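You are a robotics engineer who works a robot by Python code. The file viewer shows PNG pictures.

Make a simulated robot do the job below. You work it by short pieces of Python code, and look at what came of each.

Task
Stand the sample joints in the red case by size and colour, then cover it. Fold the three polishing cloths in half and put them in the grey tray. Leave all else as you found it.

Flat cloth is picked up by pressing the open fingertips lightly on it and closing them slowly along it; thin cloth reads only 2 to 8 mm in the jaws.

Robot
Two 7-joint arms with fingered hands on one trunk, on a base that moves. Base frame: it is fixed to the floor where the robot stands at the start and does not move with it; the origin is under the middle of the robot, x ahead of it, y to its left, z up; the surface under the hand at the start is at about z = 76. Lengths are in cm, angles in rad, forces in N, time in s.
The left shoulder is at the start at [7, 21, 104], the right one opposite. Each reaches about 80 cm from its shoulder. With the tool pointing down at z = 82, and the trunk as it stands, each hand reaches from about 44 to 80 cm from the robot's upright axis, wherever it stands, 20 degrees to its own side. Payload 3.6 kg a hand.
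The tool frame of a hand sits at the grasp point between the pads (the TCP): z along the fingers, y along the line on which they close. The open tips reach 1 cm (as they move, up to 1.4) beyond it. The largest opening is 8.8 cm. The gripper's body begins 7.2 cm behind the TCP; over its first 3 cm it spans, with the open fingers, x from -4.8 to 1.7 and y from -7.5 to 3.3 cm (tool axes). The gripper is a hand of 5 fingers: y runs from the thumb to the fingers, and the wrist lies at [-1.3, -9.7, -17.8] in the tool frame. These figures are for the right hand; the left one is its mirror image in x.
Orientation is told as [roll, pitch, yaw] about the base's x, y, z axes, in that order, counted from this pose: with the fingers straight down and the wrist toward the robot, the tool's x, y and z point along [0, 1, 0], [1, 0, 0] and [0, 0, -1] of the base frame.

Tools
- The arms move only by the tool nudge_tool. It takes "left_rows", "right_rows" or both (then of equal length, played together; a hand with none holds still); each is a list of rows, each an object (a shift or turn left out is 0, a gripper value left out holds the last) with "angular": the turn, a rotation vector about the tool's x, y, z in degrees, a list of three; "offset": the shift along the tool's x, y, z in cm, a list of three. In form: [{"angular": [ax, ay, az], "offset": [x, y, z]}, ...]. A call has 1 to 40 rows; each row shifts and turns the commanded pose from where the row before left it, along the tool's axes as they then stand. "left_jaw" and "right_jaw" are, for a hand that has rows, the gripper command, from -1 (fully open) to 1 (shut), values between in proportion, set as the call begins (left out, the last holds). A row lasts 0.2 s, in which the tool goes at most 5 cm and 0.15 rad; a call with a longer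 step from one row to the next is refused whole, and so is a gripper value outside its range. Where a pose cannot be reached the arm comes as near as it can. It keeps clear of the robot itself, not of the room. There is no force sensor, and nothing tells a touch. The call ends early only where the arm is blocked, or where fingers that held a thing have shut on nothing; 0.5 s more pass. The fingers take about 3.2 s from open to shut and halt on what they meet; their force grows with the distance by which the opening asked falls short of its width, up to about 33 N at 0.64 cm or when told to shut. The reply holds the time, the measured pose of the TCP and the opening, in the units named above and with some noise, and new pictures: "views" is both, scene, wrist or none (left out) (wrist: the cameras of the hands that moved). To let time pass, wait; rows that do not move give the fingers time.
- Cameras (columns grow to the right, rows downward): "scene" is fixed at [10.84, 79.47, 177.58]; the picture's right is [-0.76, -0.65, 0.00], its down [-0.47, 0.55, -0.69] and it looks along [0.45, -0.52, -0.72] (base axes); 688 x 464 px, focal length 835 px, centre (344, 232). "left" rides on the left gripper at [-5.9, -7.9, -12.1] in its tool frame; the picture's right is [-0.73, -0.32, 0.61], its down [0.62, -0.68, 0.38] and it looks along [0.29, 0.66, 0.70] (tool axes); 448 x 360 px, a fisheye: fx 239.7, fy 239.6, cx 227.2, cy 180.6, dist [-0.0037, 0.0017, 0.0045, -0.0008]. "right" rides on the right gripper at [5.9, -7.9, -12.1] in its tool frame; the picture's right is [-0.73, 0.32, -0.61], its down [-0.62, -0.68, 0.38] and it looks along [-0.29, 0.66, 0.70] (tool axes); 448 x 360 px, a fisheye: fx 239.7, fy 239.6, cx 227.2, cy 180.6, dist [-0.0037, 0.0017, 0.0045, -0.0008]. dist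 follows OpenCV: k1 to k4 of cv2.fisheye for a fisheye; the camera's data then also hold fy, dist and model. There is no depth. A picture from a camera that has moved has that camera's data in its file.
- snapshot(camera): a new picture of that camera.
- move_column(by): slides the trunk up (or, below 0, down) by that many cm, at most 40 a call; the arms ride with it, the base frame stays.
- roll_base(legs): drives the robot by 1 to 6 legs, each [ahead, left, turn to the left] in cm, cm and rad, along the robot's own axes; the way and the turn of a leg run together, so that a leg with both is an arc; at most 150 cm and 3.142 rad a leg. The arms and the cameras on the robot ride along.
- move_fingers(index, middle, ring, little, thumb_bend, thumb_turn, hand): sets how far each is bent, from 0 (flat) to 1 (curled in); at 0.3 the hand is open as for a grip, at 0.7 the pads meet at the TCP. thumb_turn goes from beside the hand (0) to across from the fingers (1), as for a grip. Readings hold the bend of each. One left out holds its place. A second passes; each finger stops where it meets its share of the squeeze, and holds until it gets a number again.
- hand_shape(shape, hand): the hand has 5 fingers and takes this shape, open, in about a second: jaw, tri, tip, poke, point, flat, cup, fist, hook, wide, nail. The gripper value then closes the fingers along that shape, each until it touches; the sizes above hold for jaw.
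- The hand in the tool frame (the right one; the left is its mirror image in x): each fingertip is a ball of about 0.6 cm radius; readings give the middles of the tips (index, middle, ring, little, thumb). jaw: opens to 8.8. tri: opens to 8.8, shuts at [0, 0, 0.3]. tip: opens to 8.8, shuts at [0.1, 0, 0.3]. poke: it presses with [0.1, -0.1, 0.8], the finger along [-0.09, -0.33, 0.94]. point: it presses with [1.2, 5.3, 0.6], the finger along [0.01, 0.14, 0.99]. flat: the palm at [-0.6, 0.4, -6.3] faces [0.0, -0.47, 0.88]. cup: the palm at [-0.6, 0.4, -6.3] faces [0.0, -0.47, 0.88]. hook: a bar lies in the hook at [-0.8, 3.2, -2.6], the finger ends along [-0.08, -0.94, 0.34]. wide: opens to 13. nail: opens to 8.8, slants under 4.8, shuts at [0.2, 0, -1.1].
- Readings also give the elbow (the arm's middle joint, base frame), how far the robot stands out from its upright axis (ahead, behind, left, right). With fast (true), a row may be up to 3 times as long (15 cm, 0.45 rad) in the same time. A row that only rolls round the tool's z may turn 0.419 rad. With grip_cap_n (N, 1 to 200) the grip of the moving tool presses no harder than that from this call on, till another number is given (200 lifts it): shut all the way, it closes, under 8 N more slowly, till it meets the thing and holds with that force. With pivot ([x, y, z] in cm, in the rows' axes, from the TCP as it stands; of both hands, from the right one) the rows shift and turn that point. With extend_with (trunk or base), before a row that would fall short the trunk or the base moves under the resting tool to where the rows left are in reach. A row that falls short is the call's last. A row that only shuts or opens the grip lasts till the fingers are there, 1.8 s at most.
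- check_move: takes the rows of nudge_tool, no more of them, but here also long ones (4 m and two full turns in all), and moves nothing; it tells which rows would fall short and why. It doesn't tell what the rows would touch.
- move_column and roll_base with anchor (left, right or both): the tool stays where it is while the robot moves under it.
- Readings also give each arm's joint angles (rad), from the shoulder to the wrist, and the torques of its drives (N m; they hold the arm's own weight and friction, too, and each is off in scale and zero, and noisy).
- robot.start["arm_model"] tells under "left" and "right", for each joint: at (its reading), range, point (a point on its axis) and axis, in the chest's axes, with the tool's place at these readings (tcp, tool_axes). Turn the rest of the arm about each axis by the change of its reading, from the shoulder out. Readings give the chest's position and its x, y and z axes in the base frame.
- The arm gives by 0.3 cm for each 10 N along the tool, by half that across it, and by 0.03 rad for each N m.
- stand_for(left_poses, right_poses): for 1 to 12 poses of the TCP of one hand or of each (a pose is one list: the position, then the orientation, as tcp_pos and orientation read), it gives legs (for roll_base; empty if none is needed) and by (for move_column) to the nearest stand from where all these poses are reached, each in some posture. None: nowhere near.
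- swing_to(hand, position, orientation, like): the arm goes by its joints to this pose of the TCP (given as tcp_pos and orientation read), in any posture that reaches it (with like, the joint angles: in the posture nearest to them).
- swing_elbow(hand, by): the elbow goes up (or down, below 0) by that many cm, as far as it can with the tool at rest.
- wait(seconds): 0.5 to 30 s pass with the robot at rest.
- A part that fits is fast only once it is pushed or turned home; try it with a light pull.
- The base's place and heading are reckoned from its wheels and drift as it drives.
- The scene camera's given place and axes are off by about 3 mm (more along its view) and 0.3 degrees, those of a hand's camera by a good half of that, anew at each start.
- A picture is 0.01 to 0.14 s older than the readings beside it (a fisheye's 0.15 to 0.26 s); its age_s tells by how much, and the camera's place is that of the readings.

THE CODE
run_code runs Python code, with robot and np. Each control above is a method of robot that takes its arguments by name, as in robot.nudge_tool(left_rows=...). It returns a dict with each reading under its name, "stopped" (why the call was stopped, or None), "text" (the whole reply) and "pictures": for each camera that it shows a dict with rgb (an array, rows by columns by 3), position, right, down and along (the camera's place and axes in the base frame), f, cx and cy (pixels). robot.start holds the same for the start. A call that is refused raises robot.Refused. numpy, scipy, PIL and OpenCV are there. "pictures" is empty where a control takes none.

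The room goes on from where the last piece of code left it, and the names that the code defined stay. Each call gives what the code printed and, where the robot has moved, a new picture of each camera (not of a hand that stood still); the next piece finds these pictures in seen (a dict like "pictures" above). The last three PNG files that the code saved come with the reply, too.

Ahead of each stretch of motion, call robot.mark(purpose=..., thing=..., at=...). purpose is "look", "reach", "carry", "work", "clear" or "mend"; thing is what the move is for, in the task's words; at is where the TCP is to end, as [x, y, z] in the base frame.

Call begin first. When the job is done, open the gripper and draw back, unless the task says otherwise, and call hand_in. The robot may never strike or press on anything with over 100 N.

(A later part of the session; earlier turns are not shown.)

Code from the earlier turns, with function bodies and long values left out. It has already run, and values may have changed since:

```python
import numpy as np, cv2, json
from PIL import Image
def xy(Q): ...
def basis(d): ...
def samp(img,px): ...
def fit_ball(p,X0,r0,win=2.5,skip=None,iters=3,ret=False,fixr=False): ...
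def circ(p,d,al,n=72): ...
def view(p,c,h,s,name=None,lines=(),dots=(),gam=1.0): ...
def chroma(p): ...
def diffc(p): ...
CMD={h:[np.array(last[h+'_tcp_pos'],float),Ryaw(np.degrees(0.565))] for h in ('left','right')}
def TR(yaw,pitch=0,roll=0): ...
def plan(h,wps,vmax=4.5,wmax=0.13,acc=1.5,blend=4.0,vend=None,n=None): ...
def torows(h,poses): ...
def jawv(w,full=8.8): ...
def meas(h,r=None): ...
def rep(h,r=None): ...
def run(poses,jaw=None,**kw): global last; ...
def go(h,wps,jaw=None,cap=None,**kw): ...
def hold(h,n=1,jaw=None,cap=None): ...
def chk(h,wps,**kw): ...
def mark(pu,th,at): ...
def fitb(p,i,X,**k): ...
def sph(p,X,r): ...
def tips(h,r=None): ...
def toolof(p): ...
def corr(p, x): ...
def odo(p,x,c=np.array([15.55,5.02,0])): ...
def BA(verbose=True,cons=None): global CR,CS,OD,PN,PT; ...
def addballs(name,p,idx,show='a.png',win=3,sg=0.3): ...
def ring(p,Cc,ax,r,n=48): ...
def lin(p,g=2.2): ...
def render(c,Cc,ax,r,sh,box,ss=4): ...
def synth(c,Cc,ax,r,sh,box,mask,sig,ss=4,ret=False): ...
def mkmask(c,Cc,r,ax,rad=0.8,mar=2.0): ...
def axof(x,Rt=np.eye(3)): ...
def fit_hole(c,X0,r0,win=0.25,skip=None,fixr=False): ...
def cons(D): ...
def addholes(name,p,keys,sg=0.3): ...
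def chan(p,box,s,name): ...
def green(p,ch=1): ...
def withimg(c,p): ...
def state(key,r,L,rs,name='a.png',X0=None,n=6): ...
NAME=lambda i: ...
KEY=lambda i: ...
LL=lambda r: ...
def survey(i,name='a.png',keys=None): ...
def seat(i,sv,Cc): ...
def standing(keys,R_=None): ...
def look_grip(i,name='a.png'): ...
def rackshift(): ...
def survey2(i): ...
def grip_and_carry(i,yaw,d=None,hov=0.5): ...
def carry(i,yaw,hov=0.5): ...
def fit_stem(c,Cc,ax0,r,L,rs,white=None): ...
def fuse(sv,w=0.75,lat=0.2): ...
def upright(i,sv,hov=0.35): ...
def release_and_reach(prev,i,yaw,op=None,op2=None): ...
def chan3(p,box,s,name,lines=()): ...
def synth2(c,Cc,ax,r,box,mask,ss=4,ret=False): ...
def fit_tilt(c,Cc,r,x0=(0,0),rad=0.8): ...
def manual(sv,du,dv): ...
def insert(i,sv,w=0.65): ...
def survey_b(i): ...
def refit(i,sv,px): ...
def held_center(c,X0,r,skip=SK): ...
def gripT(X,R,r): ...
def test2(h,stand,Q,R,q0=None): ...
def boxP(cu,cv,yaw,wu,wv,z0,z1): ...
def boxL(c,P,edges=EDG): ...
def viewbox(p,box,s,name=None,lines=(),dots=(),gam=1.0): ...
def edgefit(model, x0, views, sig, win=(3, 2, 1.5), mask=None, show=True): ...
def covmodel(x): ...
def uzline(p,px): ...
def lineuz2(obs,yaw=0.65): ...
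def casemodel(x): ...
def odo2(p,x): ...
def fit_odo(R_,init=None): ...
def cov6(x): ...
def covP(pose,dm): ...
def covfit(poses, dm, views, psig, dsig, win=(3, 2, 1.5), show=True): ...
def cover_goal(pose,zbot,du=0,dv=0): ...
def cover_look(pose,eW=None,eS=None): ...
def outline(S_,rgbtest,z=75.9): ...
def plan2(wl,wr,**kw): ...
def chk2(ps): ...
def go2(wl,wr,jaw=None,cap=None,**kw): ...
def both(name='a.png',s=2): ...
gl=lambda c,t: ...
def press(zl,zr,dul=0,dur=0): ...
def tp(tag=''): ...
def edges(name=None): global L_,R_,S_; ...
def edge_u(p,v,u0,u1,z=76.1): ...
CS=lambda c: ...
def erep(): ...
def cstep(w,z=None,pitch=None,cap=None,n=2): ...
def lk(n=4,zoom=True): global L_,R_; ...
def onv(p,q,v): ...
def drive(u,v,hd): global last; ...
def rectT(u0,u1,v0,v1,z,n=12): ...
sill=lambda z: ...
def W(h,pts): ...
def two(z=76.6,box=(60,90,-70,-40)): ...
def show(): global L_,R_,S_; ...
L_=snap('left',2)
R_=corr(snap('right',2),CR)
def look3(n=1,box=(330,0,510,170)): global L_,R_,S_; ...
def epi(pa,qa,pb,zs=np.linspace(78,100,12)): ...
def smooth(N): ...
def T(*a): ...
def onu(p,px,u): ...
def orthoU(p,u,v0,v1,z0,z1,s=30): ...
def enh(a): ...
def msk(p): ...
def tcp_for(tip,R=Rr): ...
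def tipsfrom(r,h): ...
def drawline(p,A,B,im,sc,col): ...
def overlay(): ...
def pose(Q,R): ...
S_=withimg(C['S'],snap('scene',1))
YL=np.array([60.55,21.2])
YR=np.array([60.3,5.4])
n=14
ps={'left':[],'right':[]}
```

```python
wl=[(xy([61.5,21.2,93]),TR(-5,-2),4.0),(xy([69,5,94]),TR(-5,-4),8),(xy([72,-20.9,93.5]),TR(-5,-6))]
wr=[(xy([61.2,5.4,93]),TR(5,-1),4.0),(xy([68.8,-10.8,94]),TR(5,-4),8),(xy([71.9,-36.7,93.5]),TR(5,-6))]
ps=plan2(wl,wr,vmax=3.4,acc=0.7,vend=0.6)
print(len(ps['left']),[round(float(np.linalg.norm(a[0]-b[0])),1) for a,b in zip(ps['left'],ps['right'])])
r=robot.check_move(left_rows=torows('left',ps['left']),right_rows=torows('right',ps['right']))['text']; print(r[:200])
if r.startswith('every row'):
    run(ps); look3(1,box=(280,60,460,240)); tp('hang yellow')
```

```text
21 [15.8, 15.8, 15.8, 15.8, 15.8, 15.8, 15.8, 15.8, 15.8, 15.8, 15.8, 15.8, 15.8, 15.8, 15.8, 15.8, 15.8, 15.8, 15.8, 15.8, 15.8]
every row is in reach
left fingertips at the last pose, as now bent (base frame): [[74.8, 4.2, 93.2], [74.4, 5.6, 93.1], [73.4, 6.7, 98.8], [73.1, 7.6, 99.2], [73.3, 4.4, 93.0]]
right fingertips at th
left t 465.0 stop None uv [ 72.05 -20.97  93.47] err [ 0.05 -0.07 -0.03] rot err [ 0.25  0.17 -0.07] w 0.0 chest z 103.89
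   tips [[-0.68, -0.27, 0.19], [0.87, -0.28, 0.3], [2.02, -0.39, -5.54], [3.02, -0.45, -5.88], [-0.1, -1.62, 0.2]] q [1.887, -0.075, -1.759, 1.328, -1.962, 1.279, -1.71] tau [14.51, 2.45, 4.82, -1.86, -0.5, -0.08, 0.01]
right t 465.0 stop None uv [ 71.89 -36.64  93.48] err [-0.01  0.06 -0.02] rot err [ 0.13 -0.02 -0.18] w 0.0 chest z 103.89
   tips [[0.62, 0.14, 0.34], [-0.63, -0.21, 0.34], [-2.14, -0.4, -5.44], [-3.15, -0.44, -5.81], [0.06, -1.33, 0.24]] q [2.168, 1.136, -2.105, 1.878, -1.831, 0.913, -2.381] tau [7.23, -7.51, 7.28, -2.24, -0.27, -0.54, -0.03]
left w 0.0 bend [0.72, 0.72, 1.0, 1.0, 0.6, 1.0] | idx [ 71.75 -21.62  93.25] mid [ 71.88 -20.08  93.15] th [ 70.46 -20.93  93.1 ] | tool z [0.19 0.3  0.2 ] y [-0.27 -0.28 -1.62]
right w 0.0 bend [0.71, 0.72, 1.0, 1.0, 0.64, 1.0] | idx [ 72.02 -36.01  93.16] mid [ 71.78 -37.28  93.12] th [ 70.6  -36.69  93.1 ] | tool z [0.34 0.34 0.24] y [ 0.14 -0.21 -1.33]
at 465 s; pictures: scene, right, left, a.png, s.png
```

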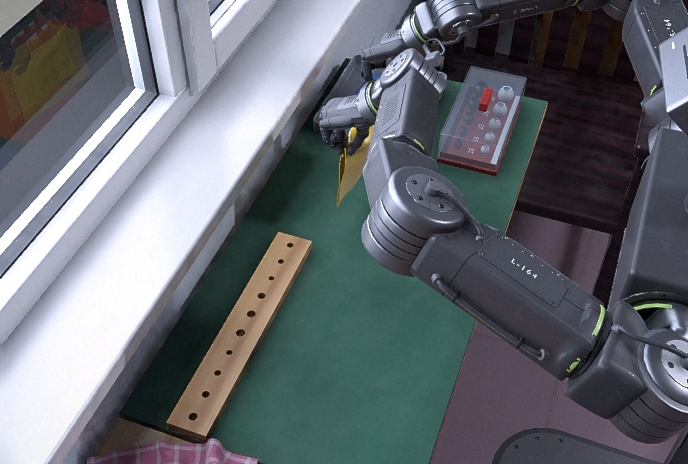

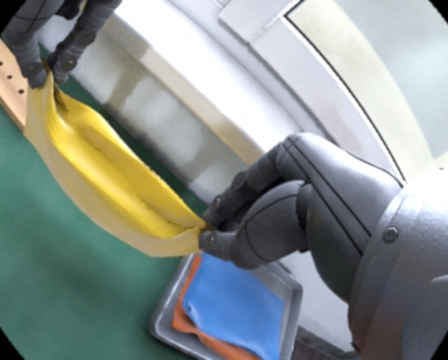

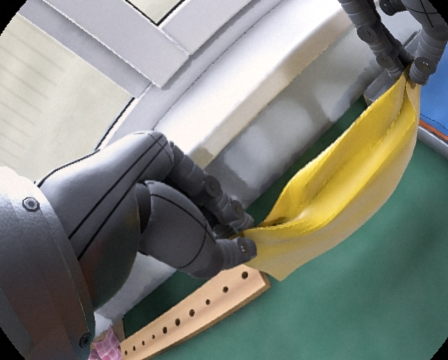

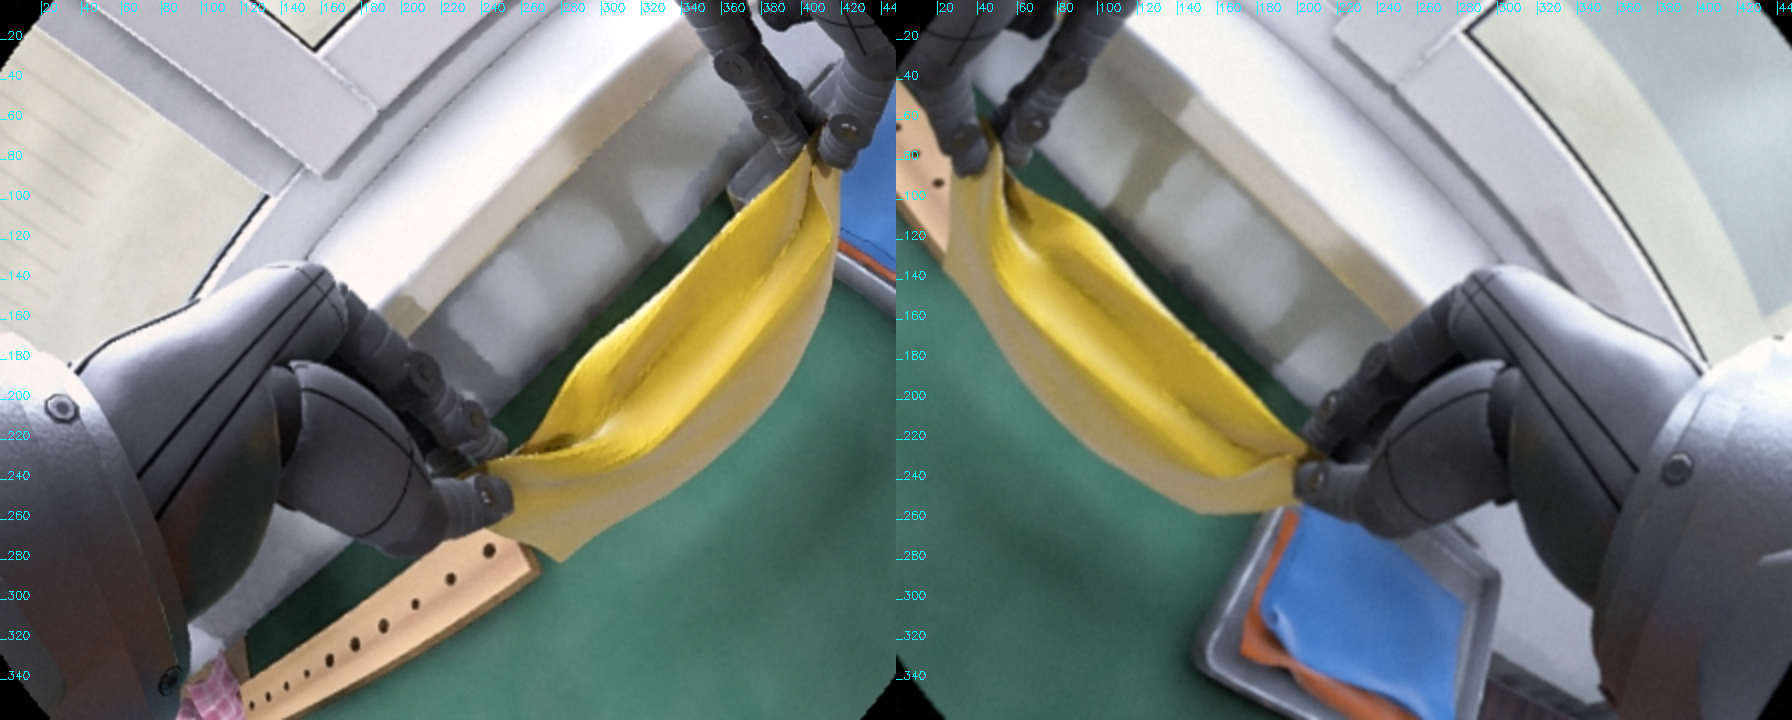

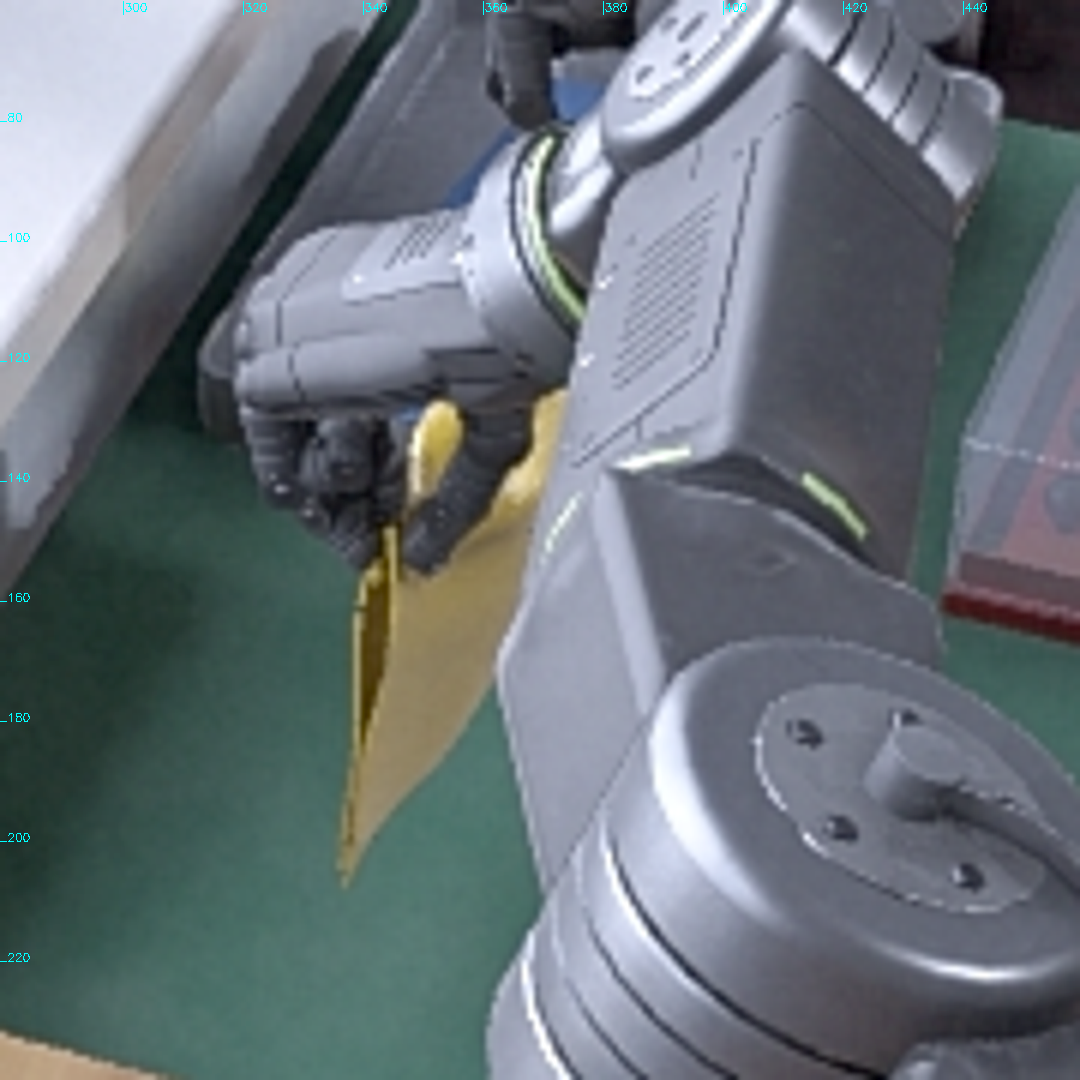

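```python
mark('work','yellow polishing cloth',xy([72,-20.6,93.5]))
go2([(xy([72,-20.6,93.5]),None)],[(xy([71.9,-37.0,93.5]),None)],vmax=0.12,acc=0.12)
look3(1,box=(280,60,460,240)); tp('taut')
```

```text
left t 466.3 stop None uv [ 72.02 -20.73  93.42] err [ 0.02 -0.13 -0.08] rot err [ 0.25  0.17 -0.07] w 0.0 chest z 103.89
   tips [[-0.68, -0.27, 0.19], [0.87, -0.28, 0.3], [2.02, -0.39, -5.54], [3.02, -0.45, -5.88], [-0.1, -1.62, 0.2]] q [1.888, -0.066, -1.761, 1.34, -1.963, 1.279, -1.707] tau [14.33, 2.42, 4.62, -2.63, -0.49, 0.04, 0.01]
right t 466.3 stop None uv [ 71.92 -36.91  93.48] err [ 0.02  0.09 -0.02] rot err [ 0.13 -0.02 -0.18] w 0.0 chest z 103.89
   tips [[0.62, 0.14, 0.34], [-0.63, -0.21, 0.34], [-2.14, -0.4, -5.44], [-3.15, -0.44, -5.81], [0.06, -1.33, 0.24]] q [2.168, 1.141, -2.105, 1.874, -1.826, 0.911, -2.391] tau [7.39, -5.91, 6.72, -2.09, -0.34, -0.39, -0.01]
left w 0.0 bend [0.72, 0.72, 1.0, 1.0, 0.6, 1.0] | idx [ 71.71 -21.39  93.2 ] mid [ 71.85 -19.84  93.1 ] th [ 70.43 -20.69  93.05] | tool z [0.19 0.3  0.2 ] y [-0.27 -0.28 -1.62]
right w 0.0 bend [0.71, 0.72, 1.0, 1.0, 0.64, 1.0] | idx [ 72.04 -36.28  93.16] mid [ 71.8  -37.56  93.12] th [ 70.62 -36.96  93.1 ] | tool z [0.34 0.34 0.24] y [ 0.14 -0.21 -1.33]
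at 467 s; pictures: scene, a.png, s.png
```

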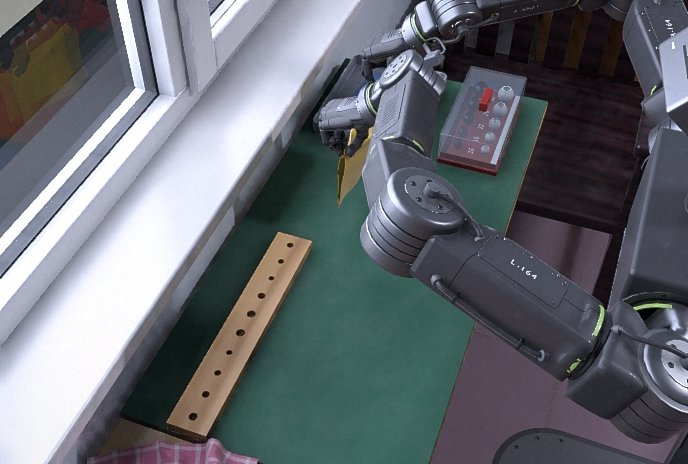

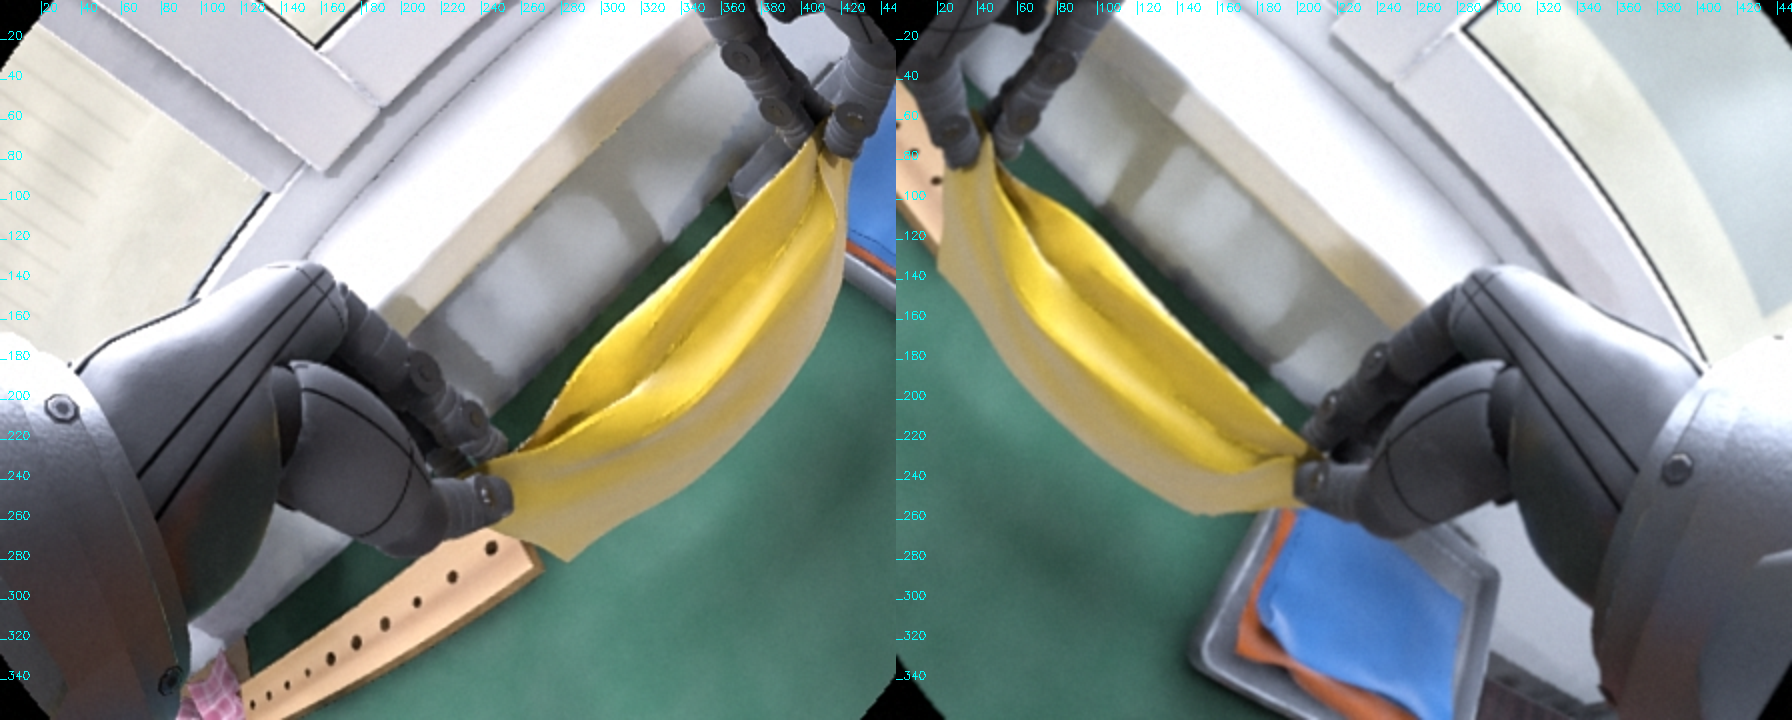

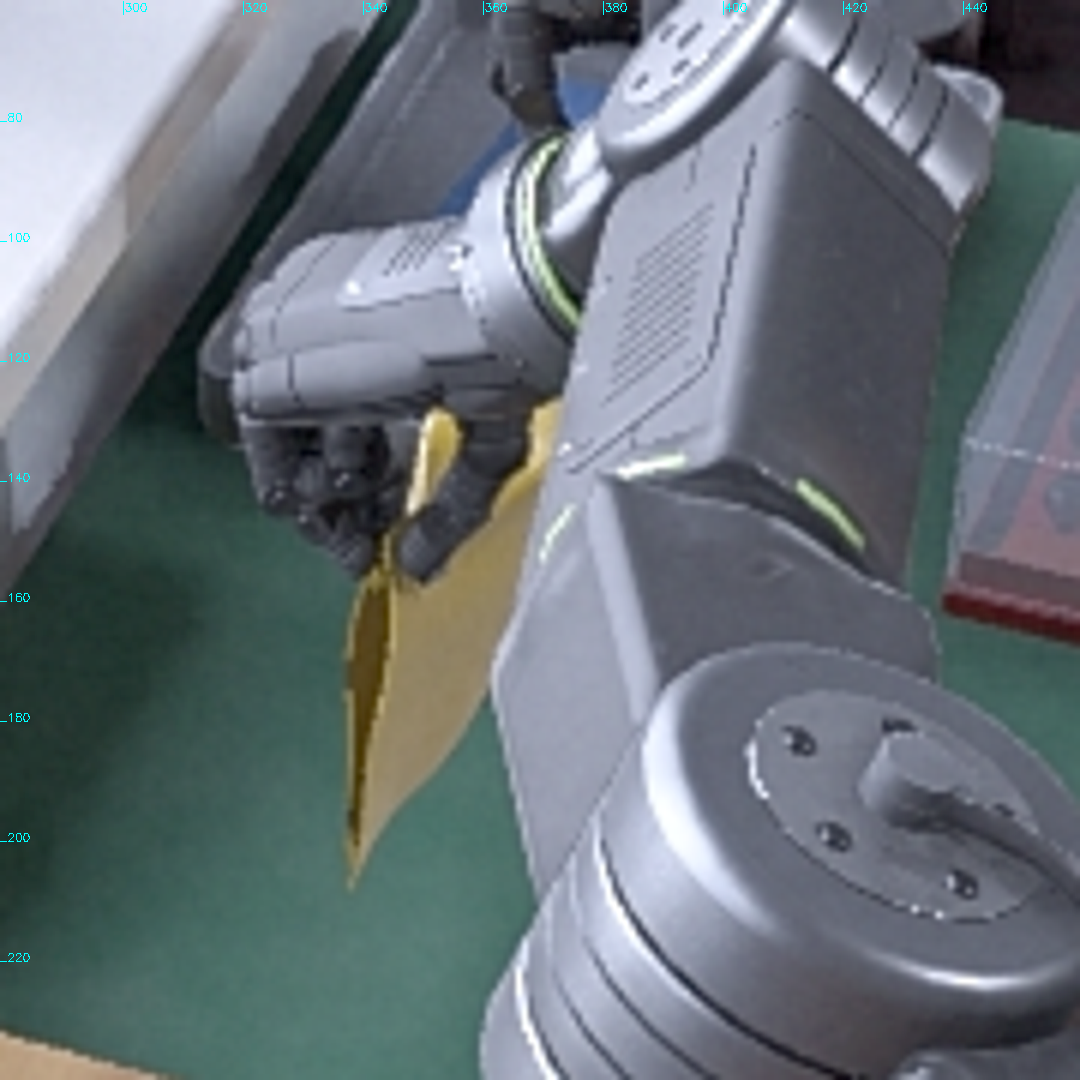

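```python
T((L_,(283,281)),(S_,(338,208))); T((L_,(283,281)),(R_,(21,135))); T((R_,(150,258)),(L_,(418,150)))
a=viewbox(L_,(220,50,440,290),4); b=viewbox(R_,(10,50,230,290),4)
Image.fromarray(np.hstack([enh(a),enh(b)])).save('b.png')
viewbox(S_,(325,120,375,215),12,'s.png',gam=0.8)
```

```text
[ 71.49 -17.8   83.04] ([array([-0.5, -0.8]), array([0.5, 0.3])],)
[ 72.6  -16.73  80.08] ([array([-0., -0.]), array([-0.,  0.])],)
[ 72.06 -36.79  82.31] ([array([ 0.1, -0.1]), array([0.1, 0.1])],)
at 467 s; pictures: b.png, s.png
```

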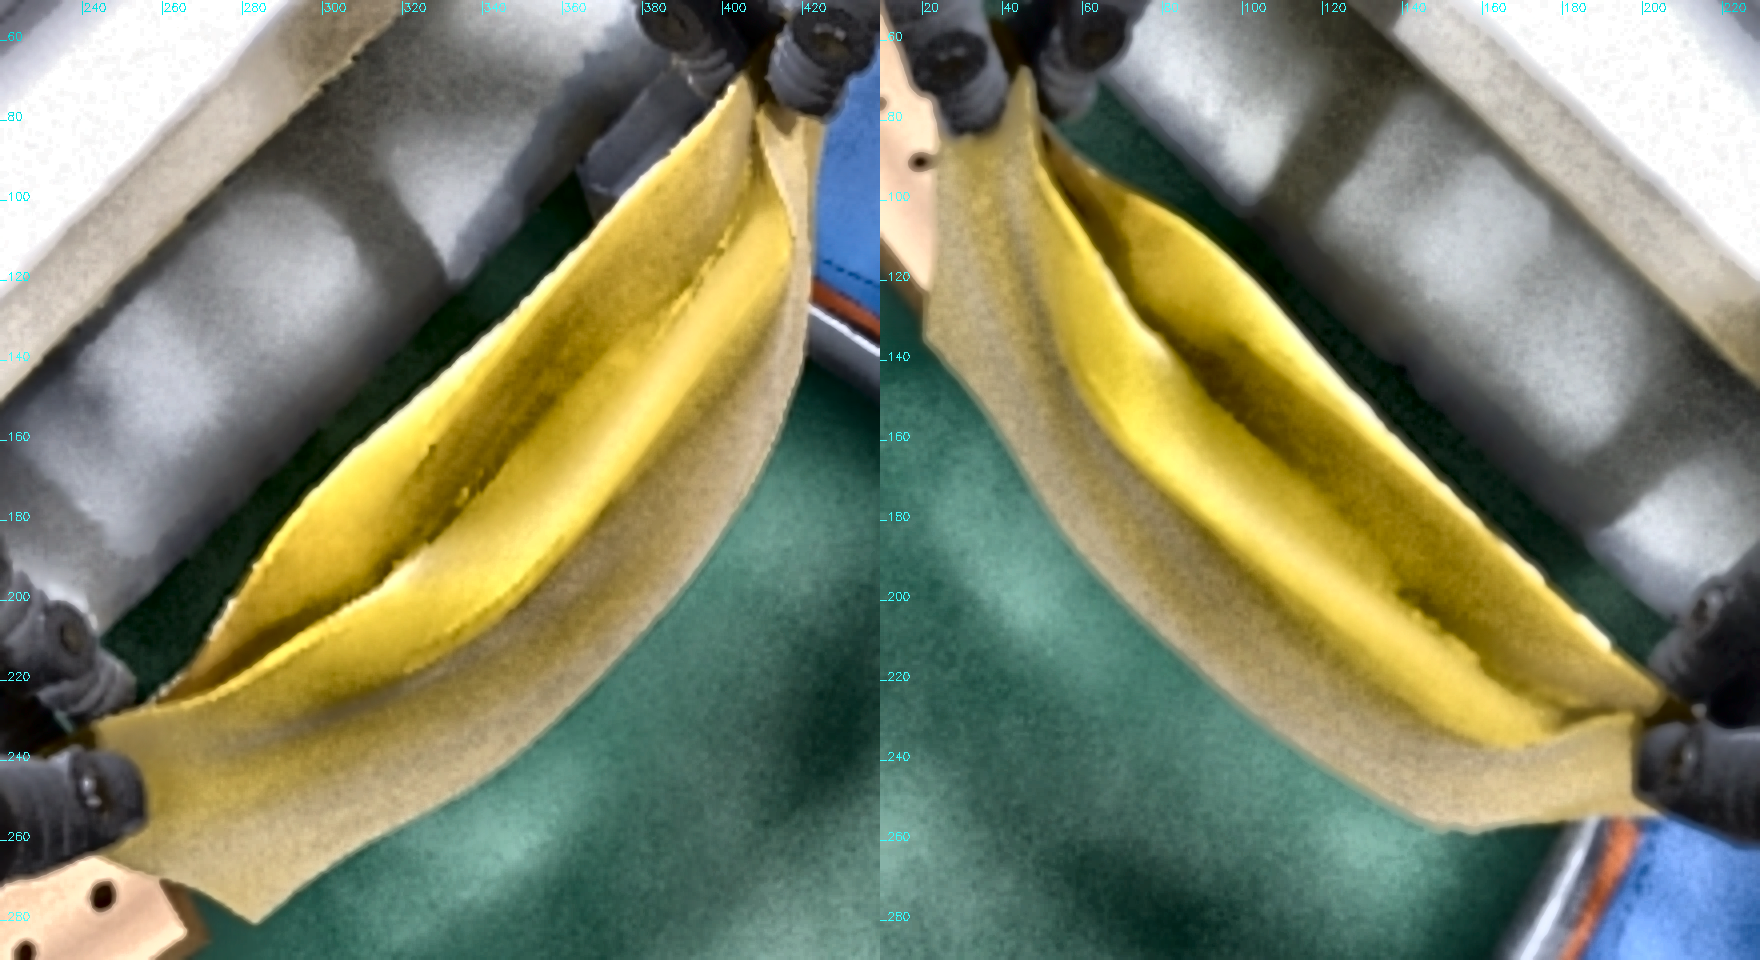

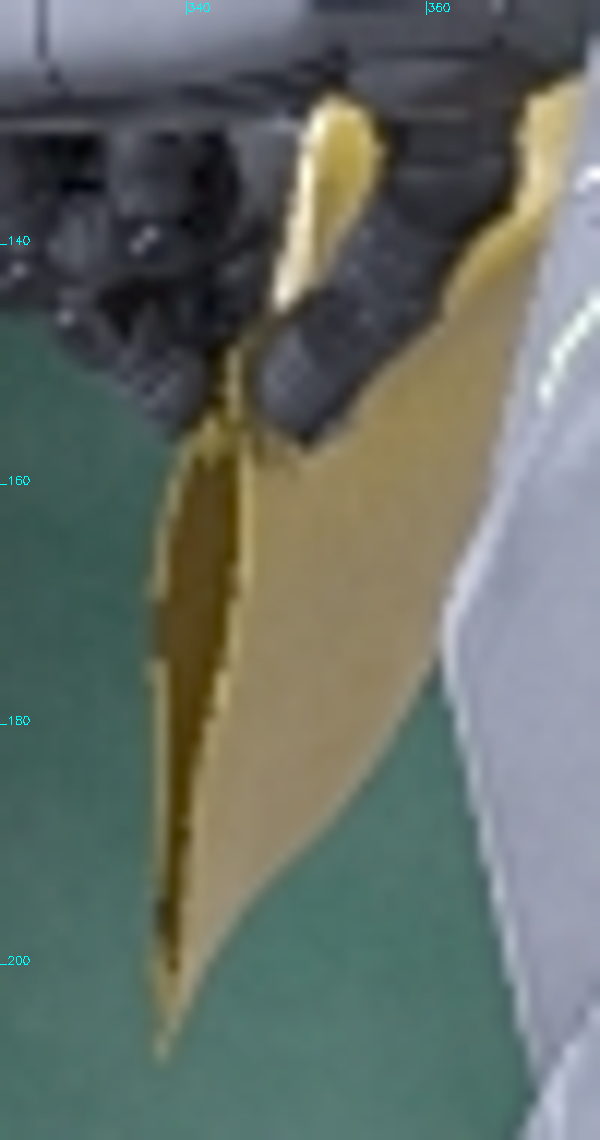

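```python
mark('carry','yellow polishing cloth',xy([73,-45.7,79.5]))
drive(15.7,-32.0,20)
look3(1,box=(330,0,510,170)); overlay()
```

```text
leg [ -0.08 -25.49   0.  ]
left t 469.3 stop None uv [ 71.75 -45.36  93.43] err [0. 0. 0.] rot err [0. 0. 0.] w 0.0 chest z 103.89
   tips [[-0.68, -0.27, 0.19], [0.87, -0.28, 0.3], [2.02, -0.39, -5.54], [3.02, -0.45, -5.88], [-0.1, -1.62, 0.2]] q [1.888, -0.063, -1.761, 1.344, -1.963, 1.279, -1.707] tau [14.13, 1.81, 4.73, -2.64, -0.52, 0.08, -0.02]
right t 469.3 stop None uv [ 71.7  -61.63  93.49] err [0. 0. 0.] rot err [0. 0. 0.] w 0.0 chest z 103.89
   tips [[0.62, 0.14, 0.34], [-0.63, -0.21, 0.34], [-2.14, -0.4, -5.44], [-3.15, -0.44, -5.81], [0.06, -1.33, 0.24]] q [2.168, 1.143, -2.105, 1.874, -1.826, 0.911, -2.393] tau [7.61, -5.96, 7.04, -2.99, -0.35, -0.43, 0.01]
stand [ 14.8  -31.51   0.  ] 20.22541016811806 None
at 470 s; pictures: scene, right, left, a.png, s.png
```

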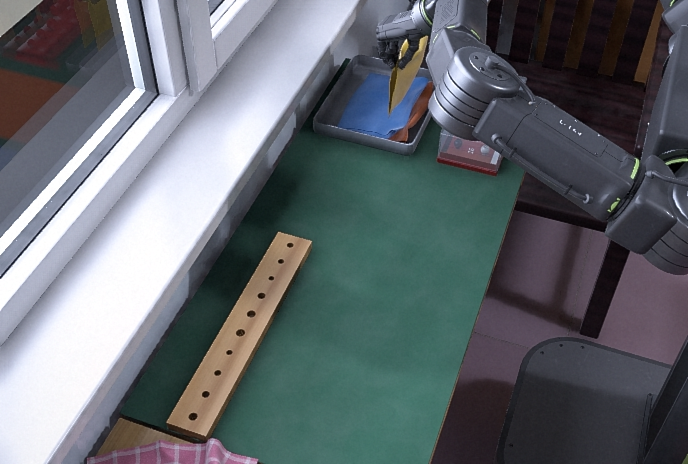

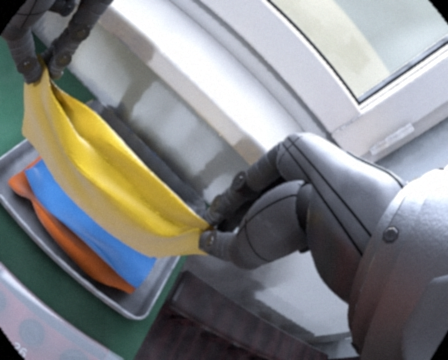

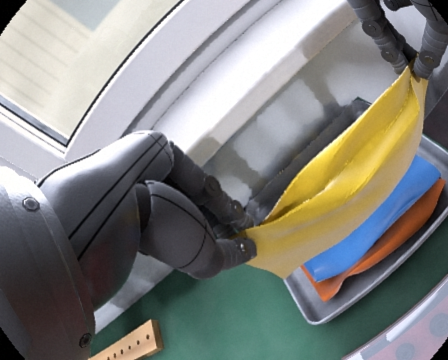

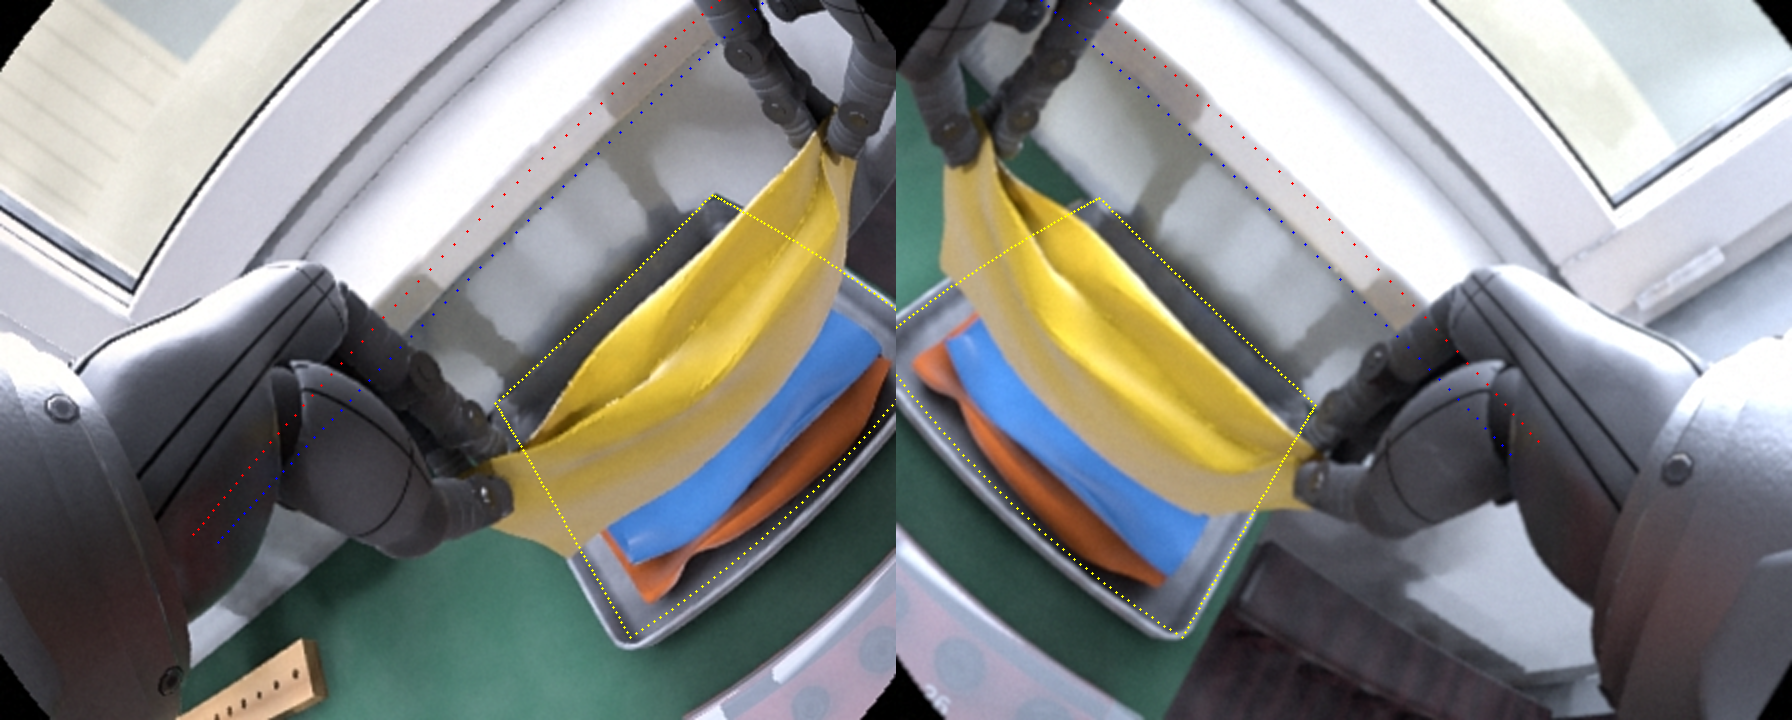

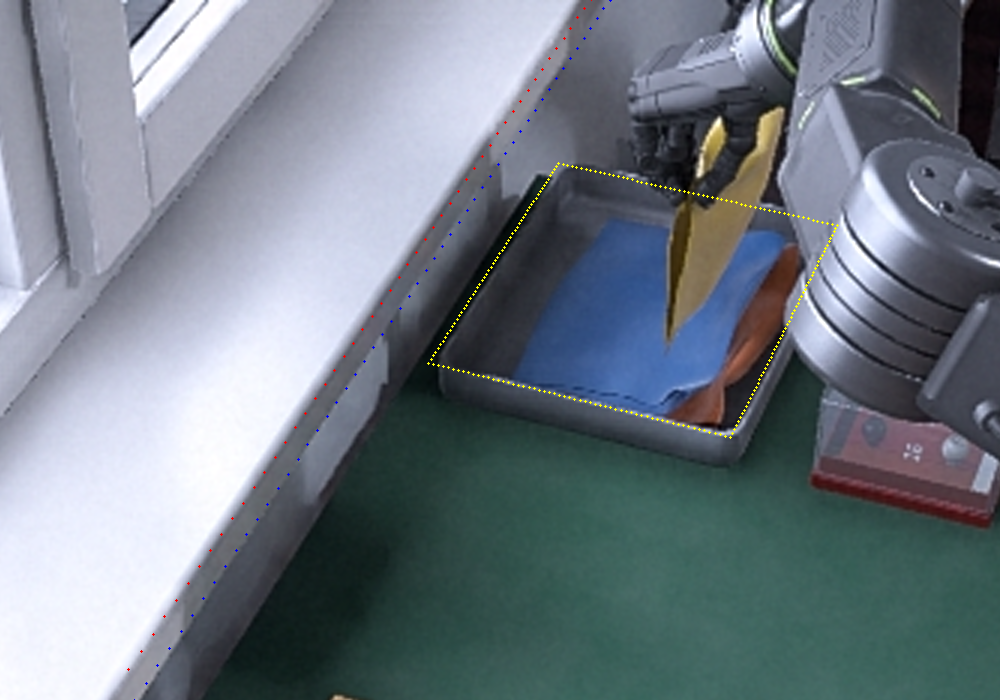

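```python
VL,VR=-45.8,-62.0
def WY(h,pts):
    v,yw=(VL,-5) if h=='left' else (VR,5)
    return [(xy([p[0],v,p[1]]),TR(yw,p[2]),p[3]) for p in pts]
ps=plan2(WY('left',[(78.8,92.2,-20,3),(81.7,89.0,-25,1)]),WY('right',[(78.7,92.9,-20,3),(81.6,89.8,-25,1)]),vmax=2.0,acc=0.6,vend=0.4)
print([round(float(np.linalg.norm(a[0]-b[0])),2) for a,b in zip(ps['left'],ps['right'])])
r=robot.check_move(left_rows=torows('left',ps['left']),right_rows=torows('right',ps['right']))['text']; print(r[:300])
if r.startswith('every row'):
    run(ps); look3(1,box=(290,0,470,170))
```

```text
[16.27, 16.26, 16.25, 16.23, 16.22, 16.22, 16.22, 16.22, 16.22, 16.22]
every row is in reach
left fingertips at the last pose, as now bent (base frame): [[92.5, -15.9, 88.7], [92.1, -14.4, 88.6], [89.3, -13.8, 93.8], [88.9, -12.9, 94.2], [91.1, -15.6, 88.1]]
right fingertips at the last pose, as now bent (base frame): [[97.9, -29.8, 89.6], [98.1, -31.0, 89.4], [96.4, -
left t 471.9 stop None uv [ 81.71 -45.83  88.98] err [ 0.01 -0.03 -0.02] rot err [-0.    0.02 -0.1 ] w 0.0 chest z 103.77
   tips [[-0.68, -0.27, 0.19], [0.87, -0.28, 0.3], [2.02, -0.39, -5.54], [3.02, -0.45, -5.88], [-0.11, -1.62, 0.25]] q [1.602, -0.117, -1.712, 1.098, -2.564, 1.121, -1.679] tau [14.86, 0.13, 4.08, -0.86, -0.66, 0.01, 0.05]
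right t 471.9 stop None uv [ 81.62 -62.03  89.81] err [ 0.02 -0.03  0.01] rot err [-0.18  0.13  0.16] w 0.0 chest z 103.77
   tips [[0.62, 0.14, 0.34], [-0.63, -0.21, 0.34], [-2.14, -0.4, -5.44], [-3.15, -0.44, -5.81], [0.06, -1.33, 0.24]] q [1.874, 1.031, -2.037, 1.653, -2.379, 0.524, -2.028] tau [9.24, -3.09, 7.28, -1.64, -0.36, -0.24, -0.03]
at 472 s; pictures: scene, right, left, a.png, s.png
```

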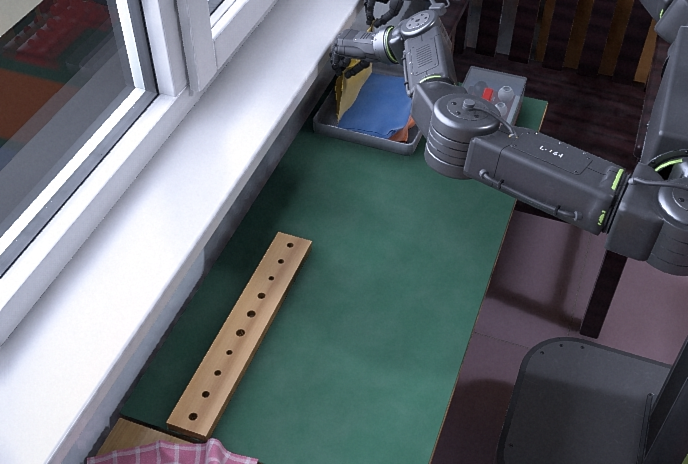

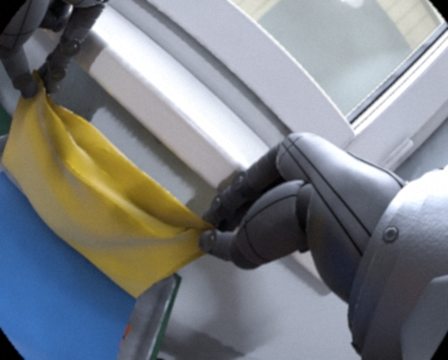

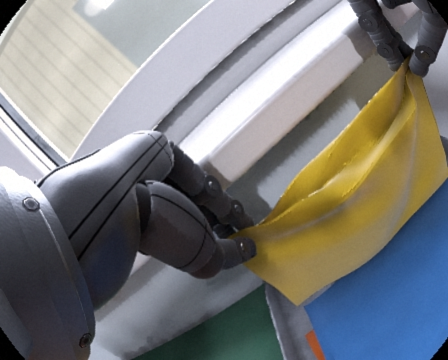

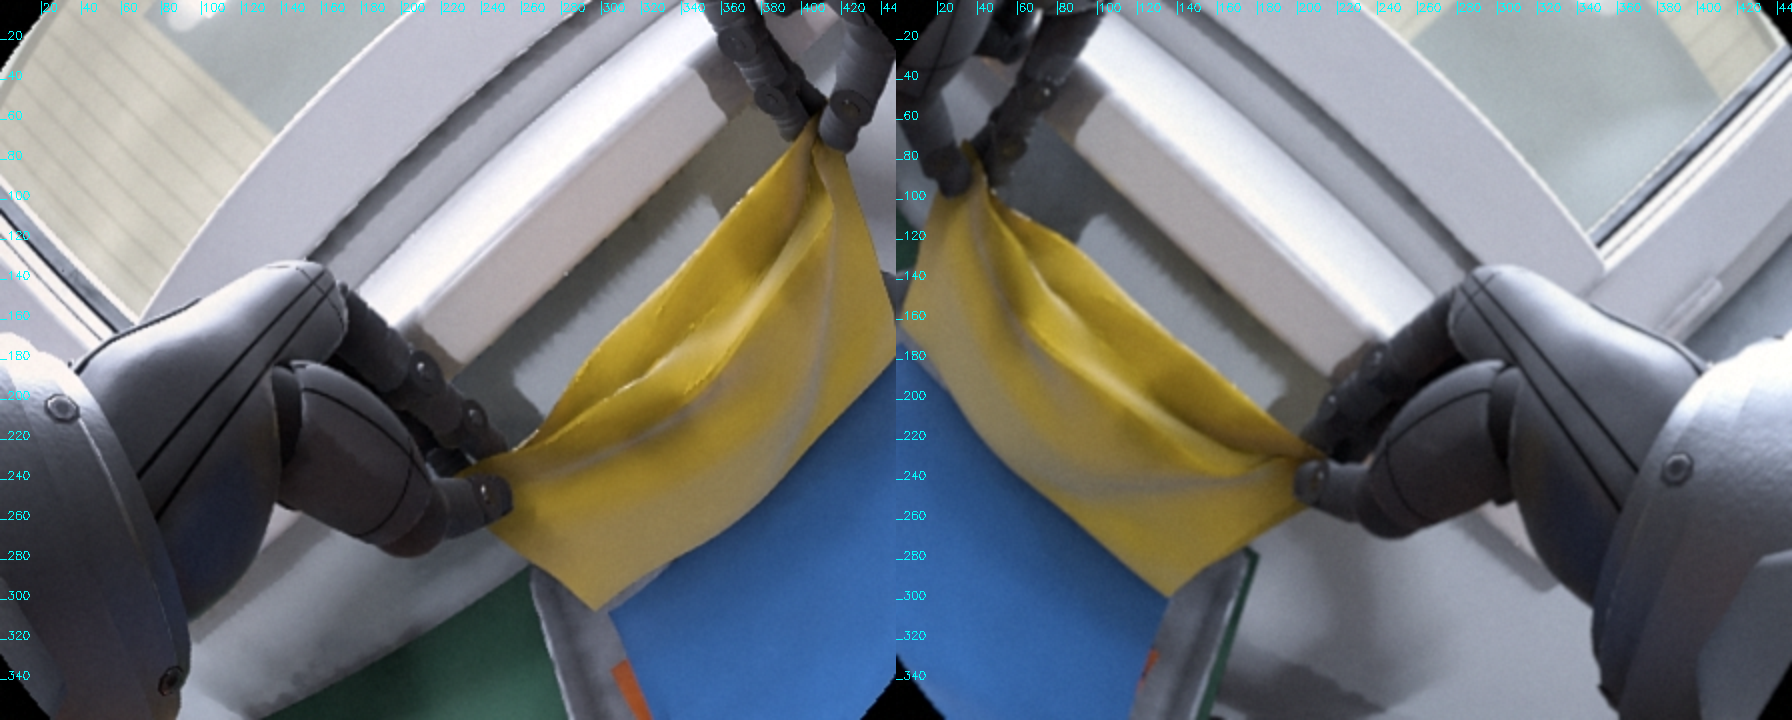

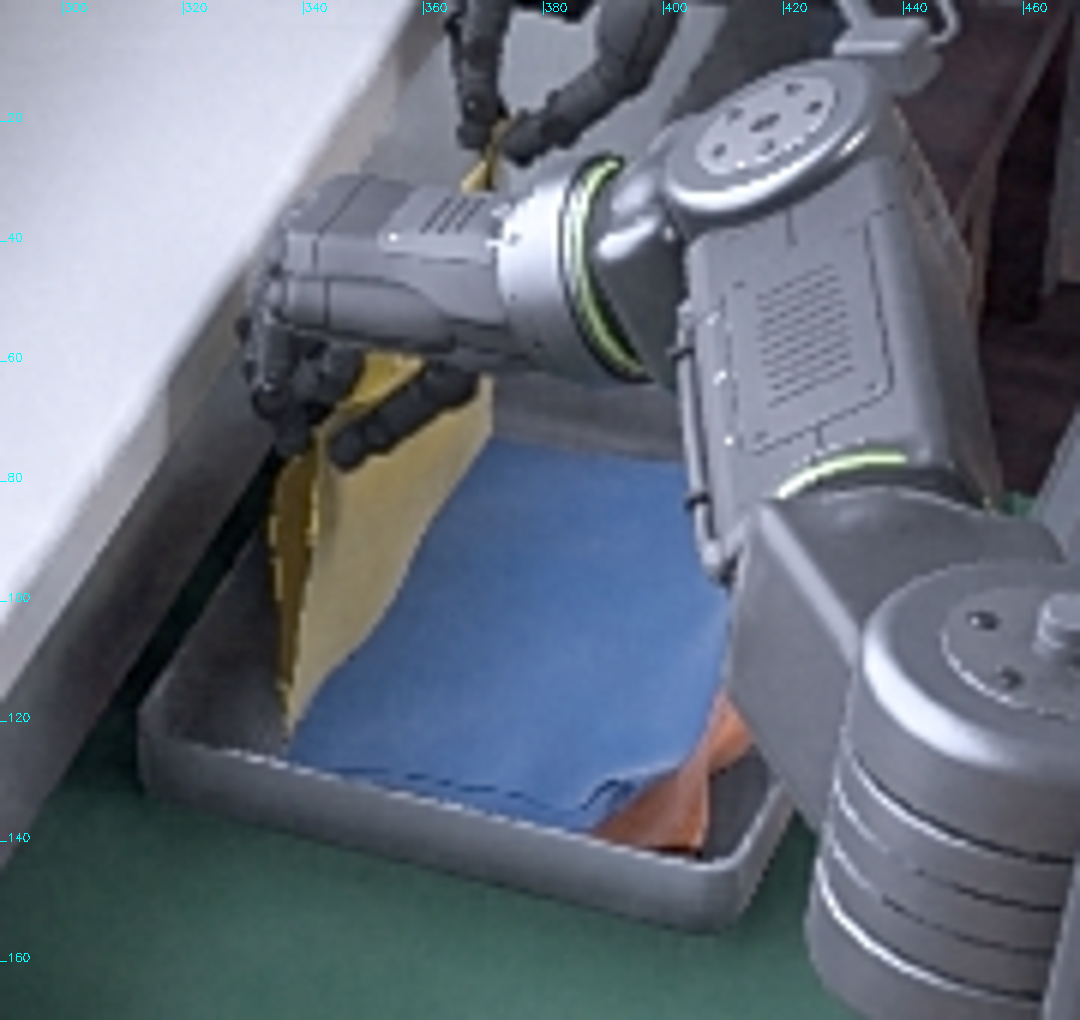

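```python
T((L_,(297,307)),(S_,(338,123))); T((R_,(135,301)),(S_,(371.5,71)))
wl=WY('left',[(81.6,87.6,-25,0.8),(78.2,84.7,-23,2),(74.3,81.6,-20,1)])
wr=WY('right',[(81.5,88.3,-25,0.8),(77.9,85.1,-23,2),(73.8,81.8,-20,1)])
run(plan2(wl,wr,vmax=1.3,acc=0.4,vend=0.6)); look3(1,box=(290,0,470,170)); two(77.3,(62,90,-68,-40))
```

```text
[ 81.42 -43.45  78.26] ([array([-0.6, -1.2]), array([0.5, 0.5])],)
[ 81.55 -62.83  77.11] ([array([ 1.2, -1.3]), array([0.6, 0.6])],)
left t 475.2 stop None uv [ 74.32 -45.82  81.58] err [ 0.02 -0.02 -0.02] rot err [ 0.06 -0.22 -0.1 ] w 0.0 chest z 103.9
   tips [[-0.68, -0.27, 0.19], [0.87, -0.28, 0.3], [2.02, -0.39, -5.54], [3.02, -0.45, -5.88], [-0.11, -1.62, 0.25]] q [1.511, -0.061, -1.785, 1.372, -2.625, 1.274, -1.494] tau [14.52, -0.17, 5.1, -0.71, -0.55, 0.06, 0.0]
right t 475.2 stop None uv [ 73.85 -62.03  81.74] err [ 0.05 -0.03 -0.06] rot err [0.17 0.27 0.02] w 0.0 chest z 103.9
   tips [[0.62, 0.14, 0.34], [-0.63, -0.21, 0.34], [-2.14, -0.4, -5.44], [-3.15, -0.44, -5.81], [0.06, -1.33, 0.24]] q [1.723, 1.197, -2.032, 1.908, -2.639, 0.606, -1.85] tau [7.68, -2.93, 6.93, -1.14, -0.29, -0.27, -0.02]
at 475 s; pictures: scene, right, left, a.png, s.png, c.png
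```

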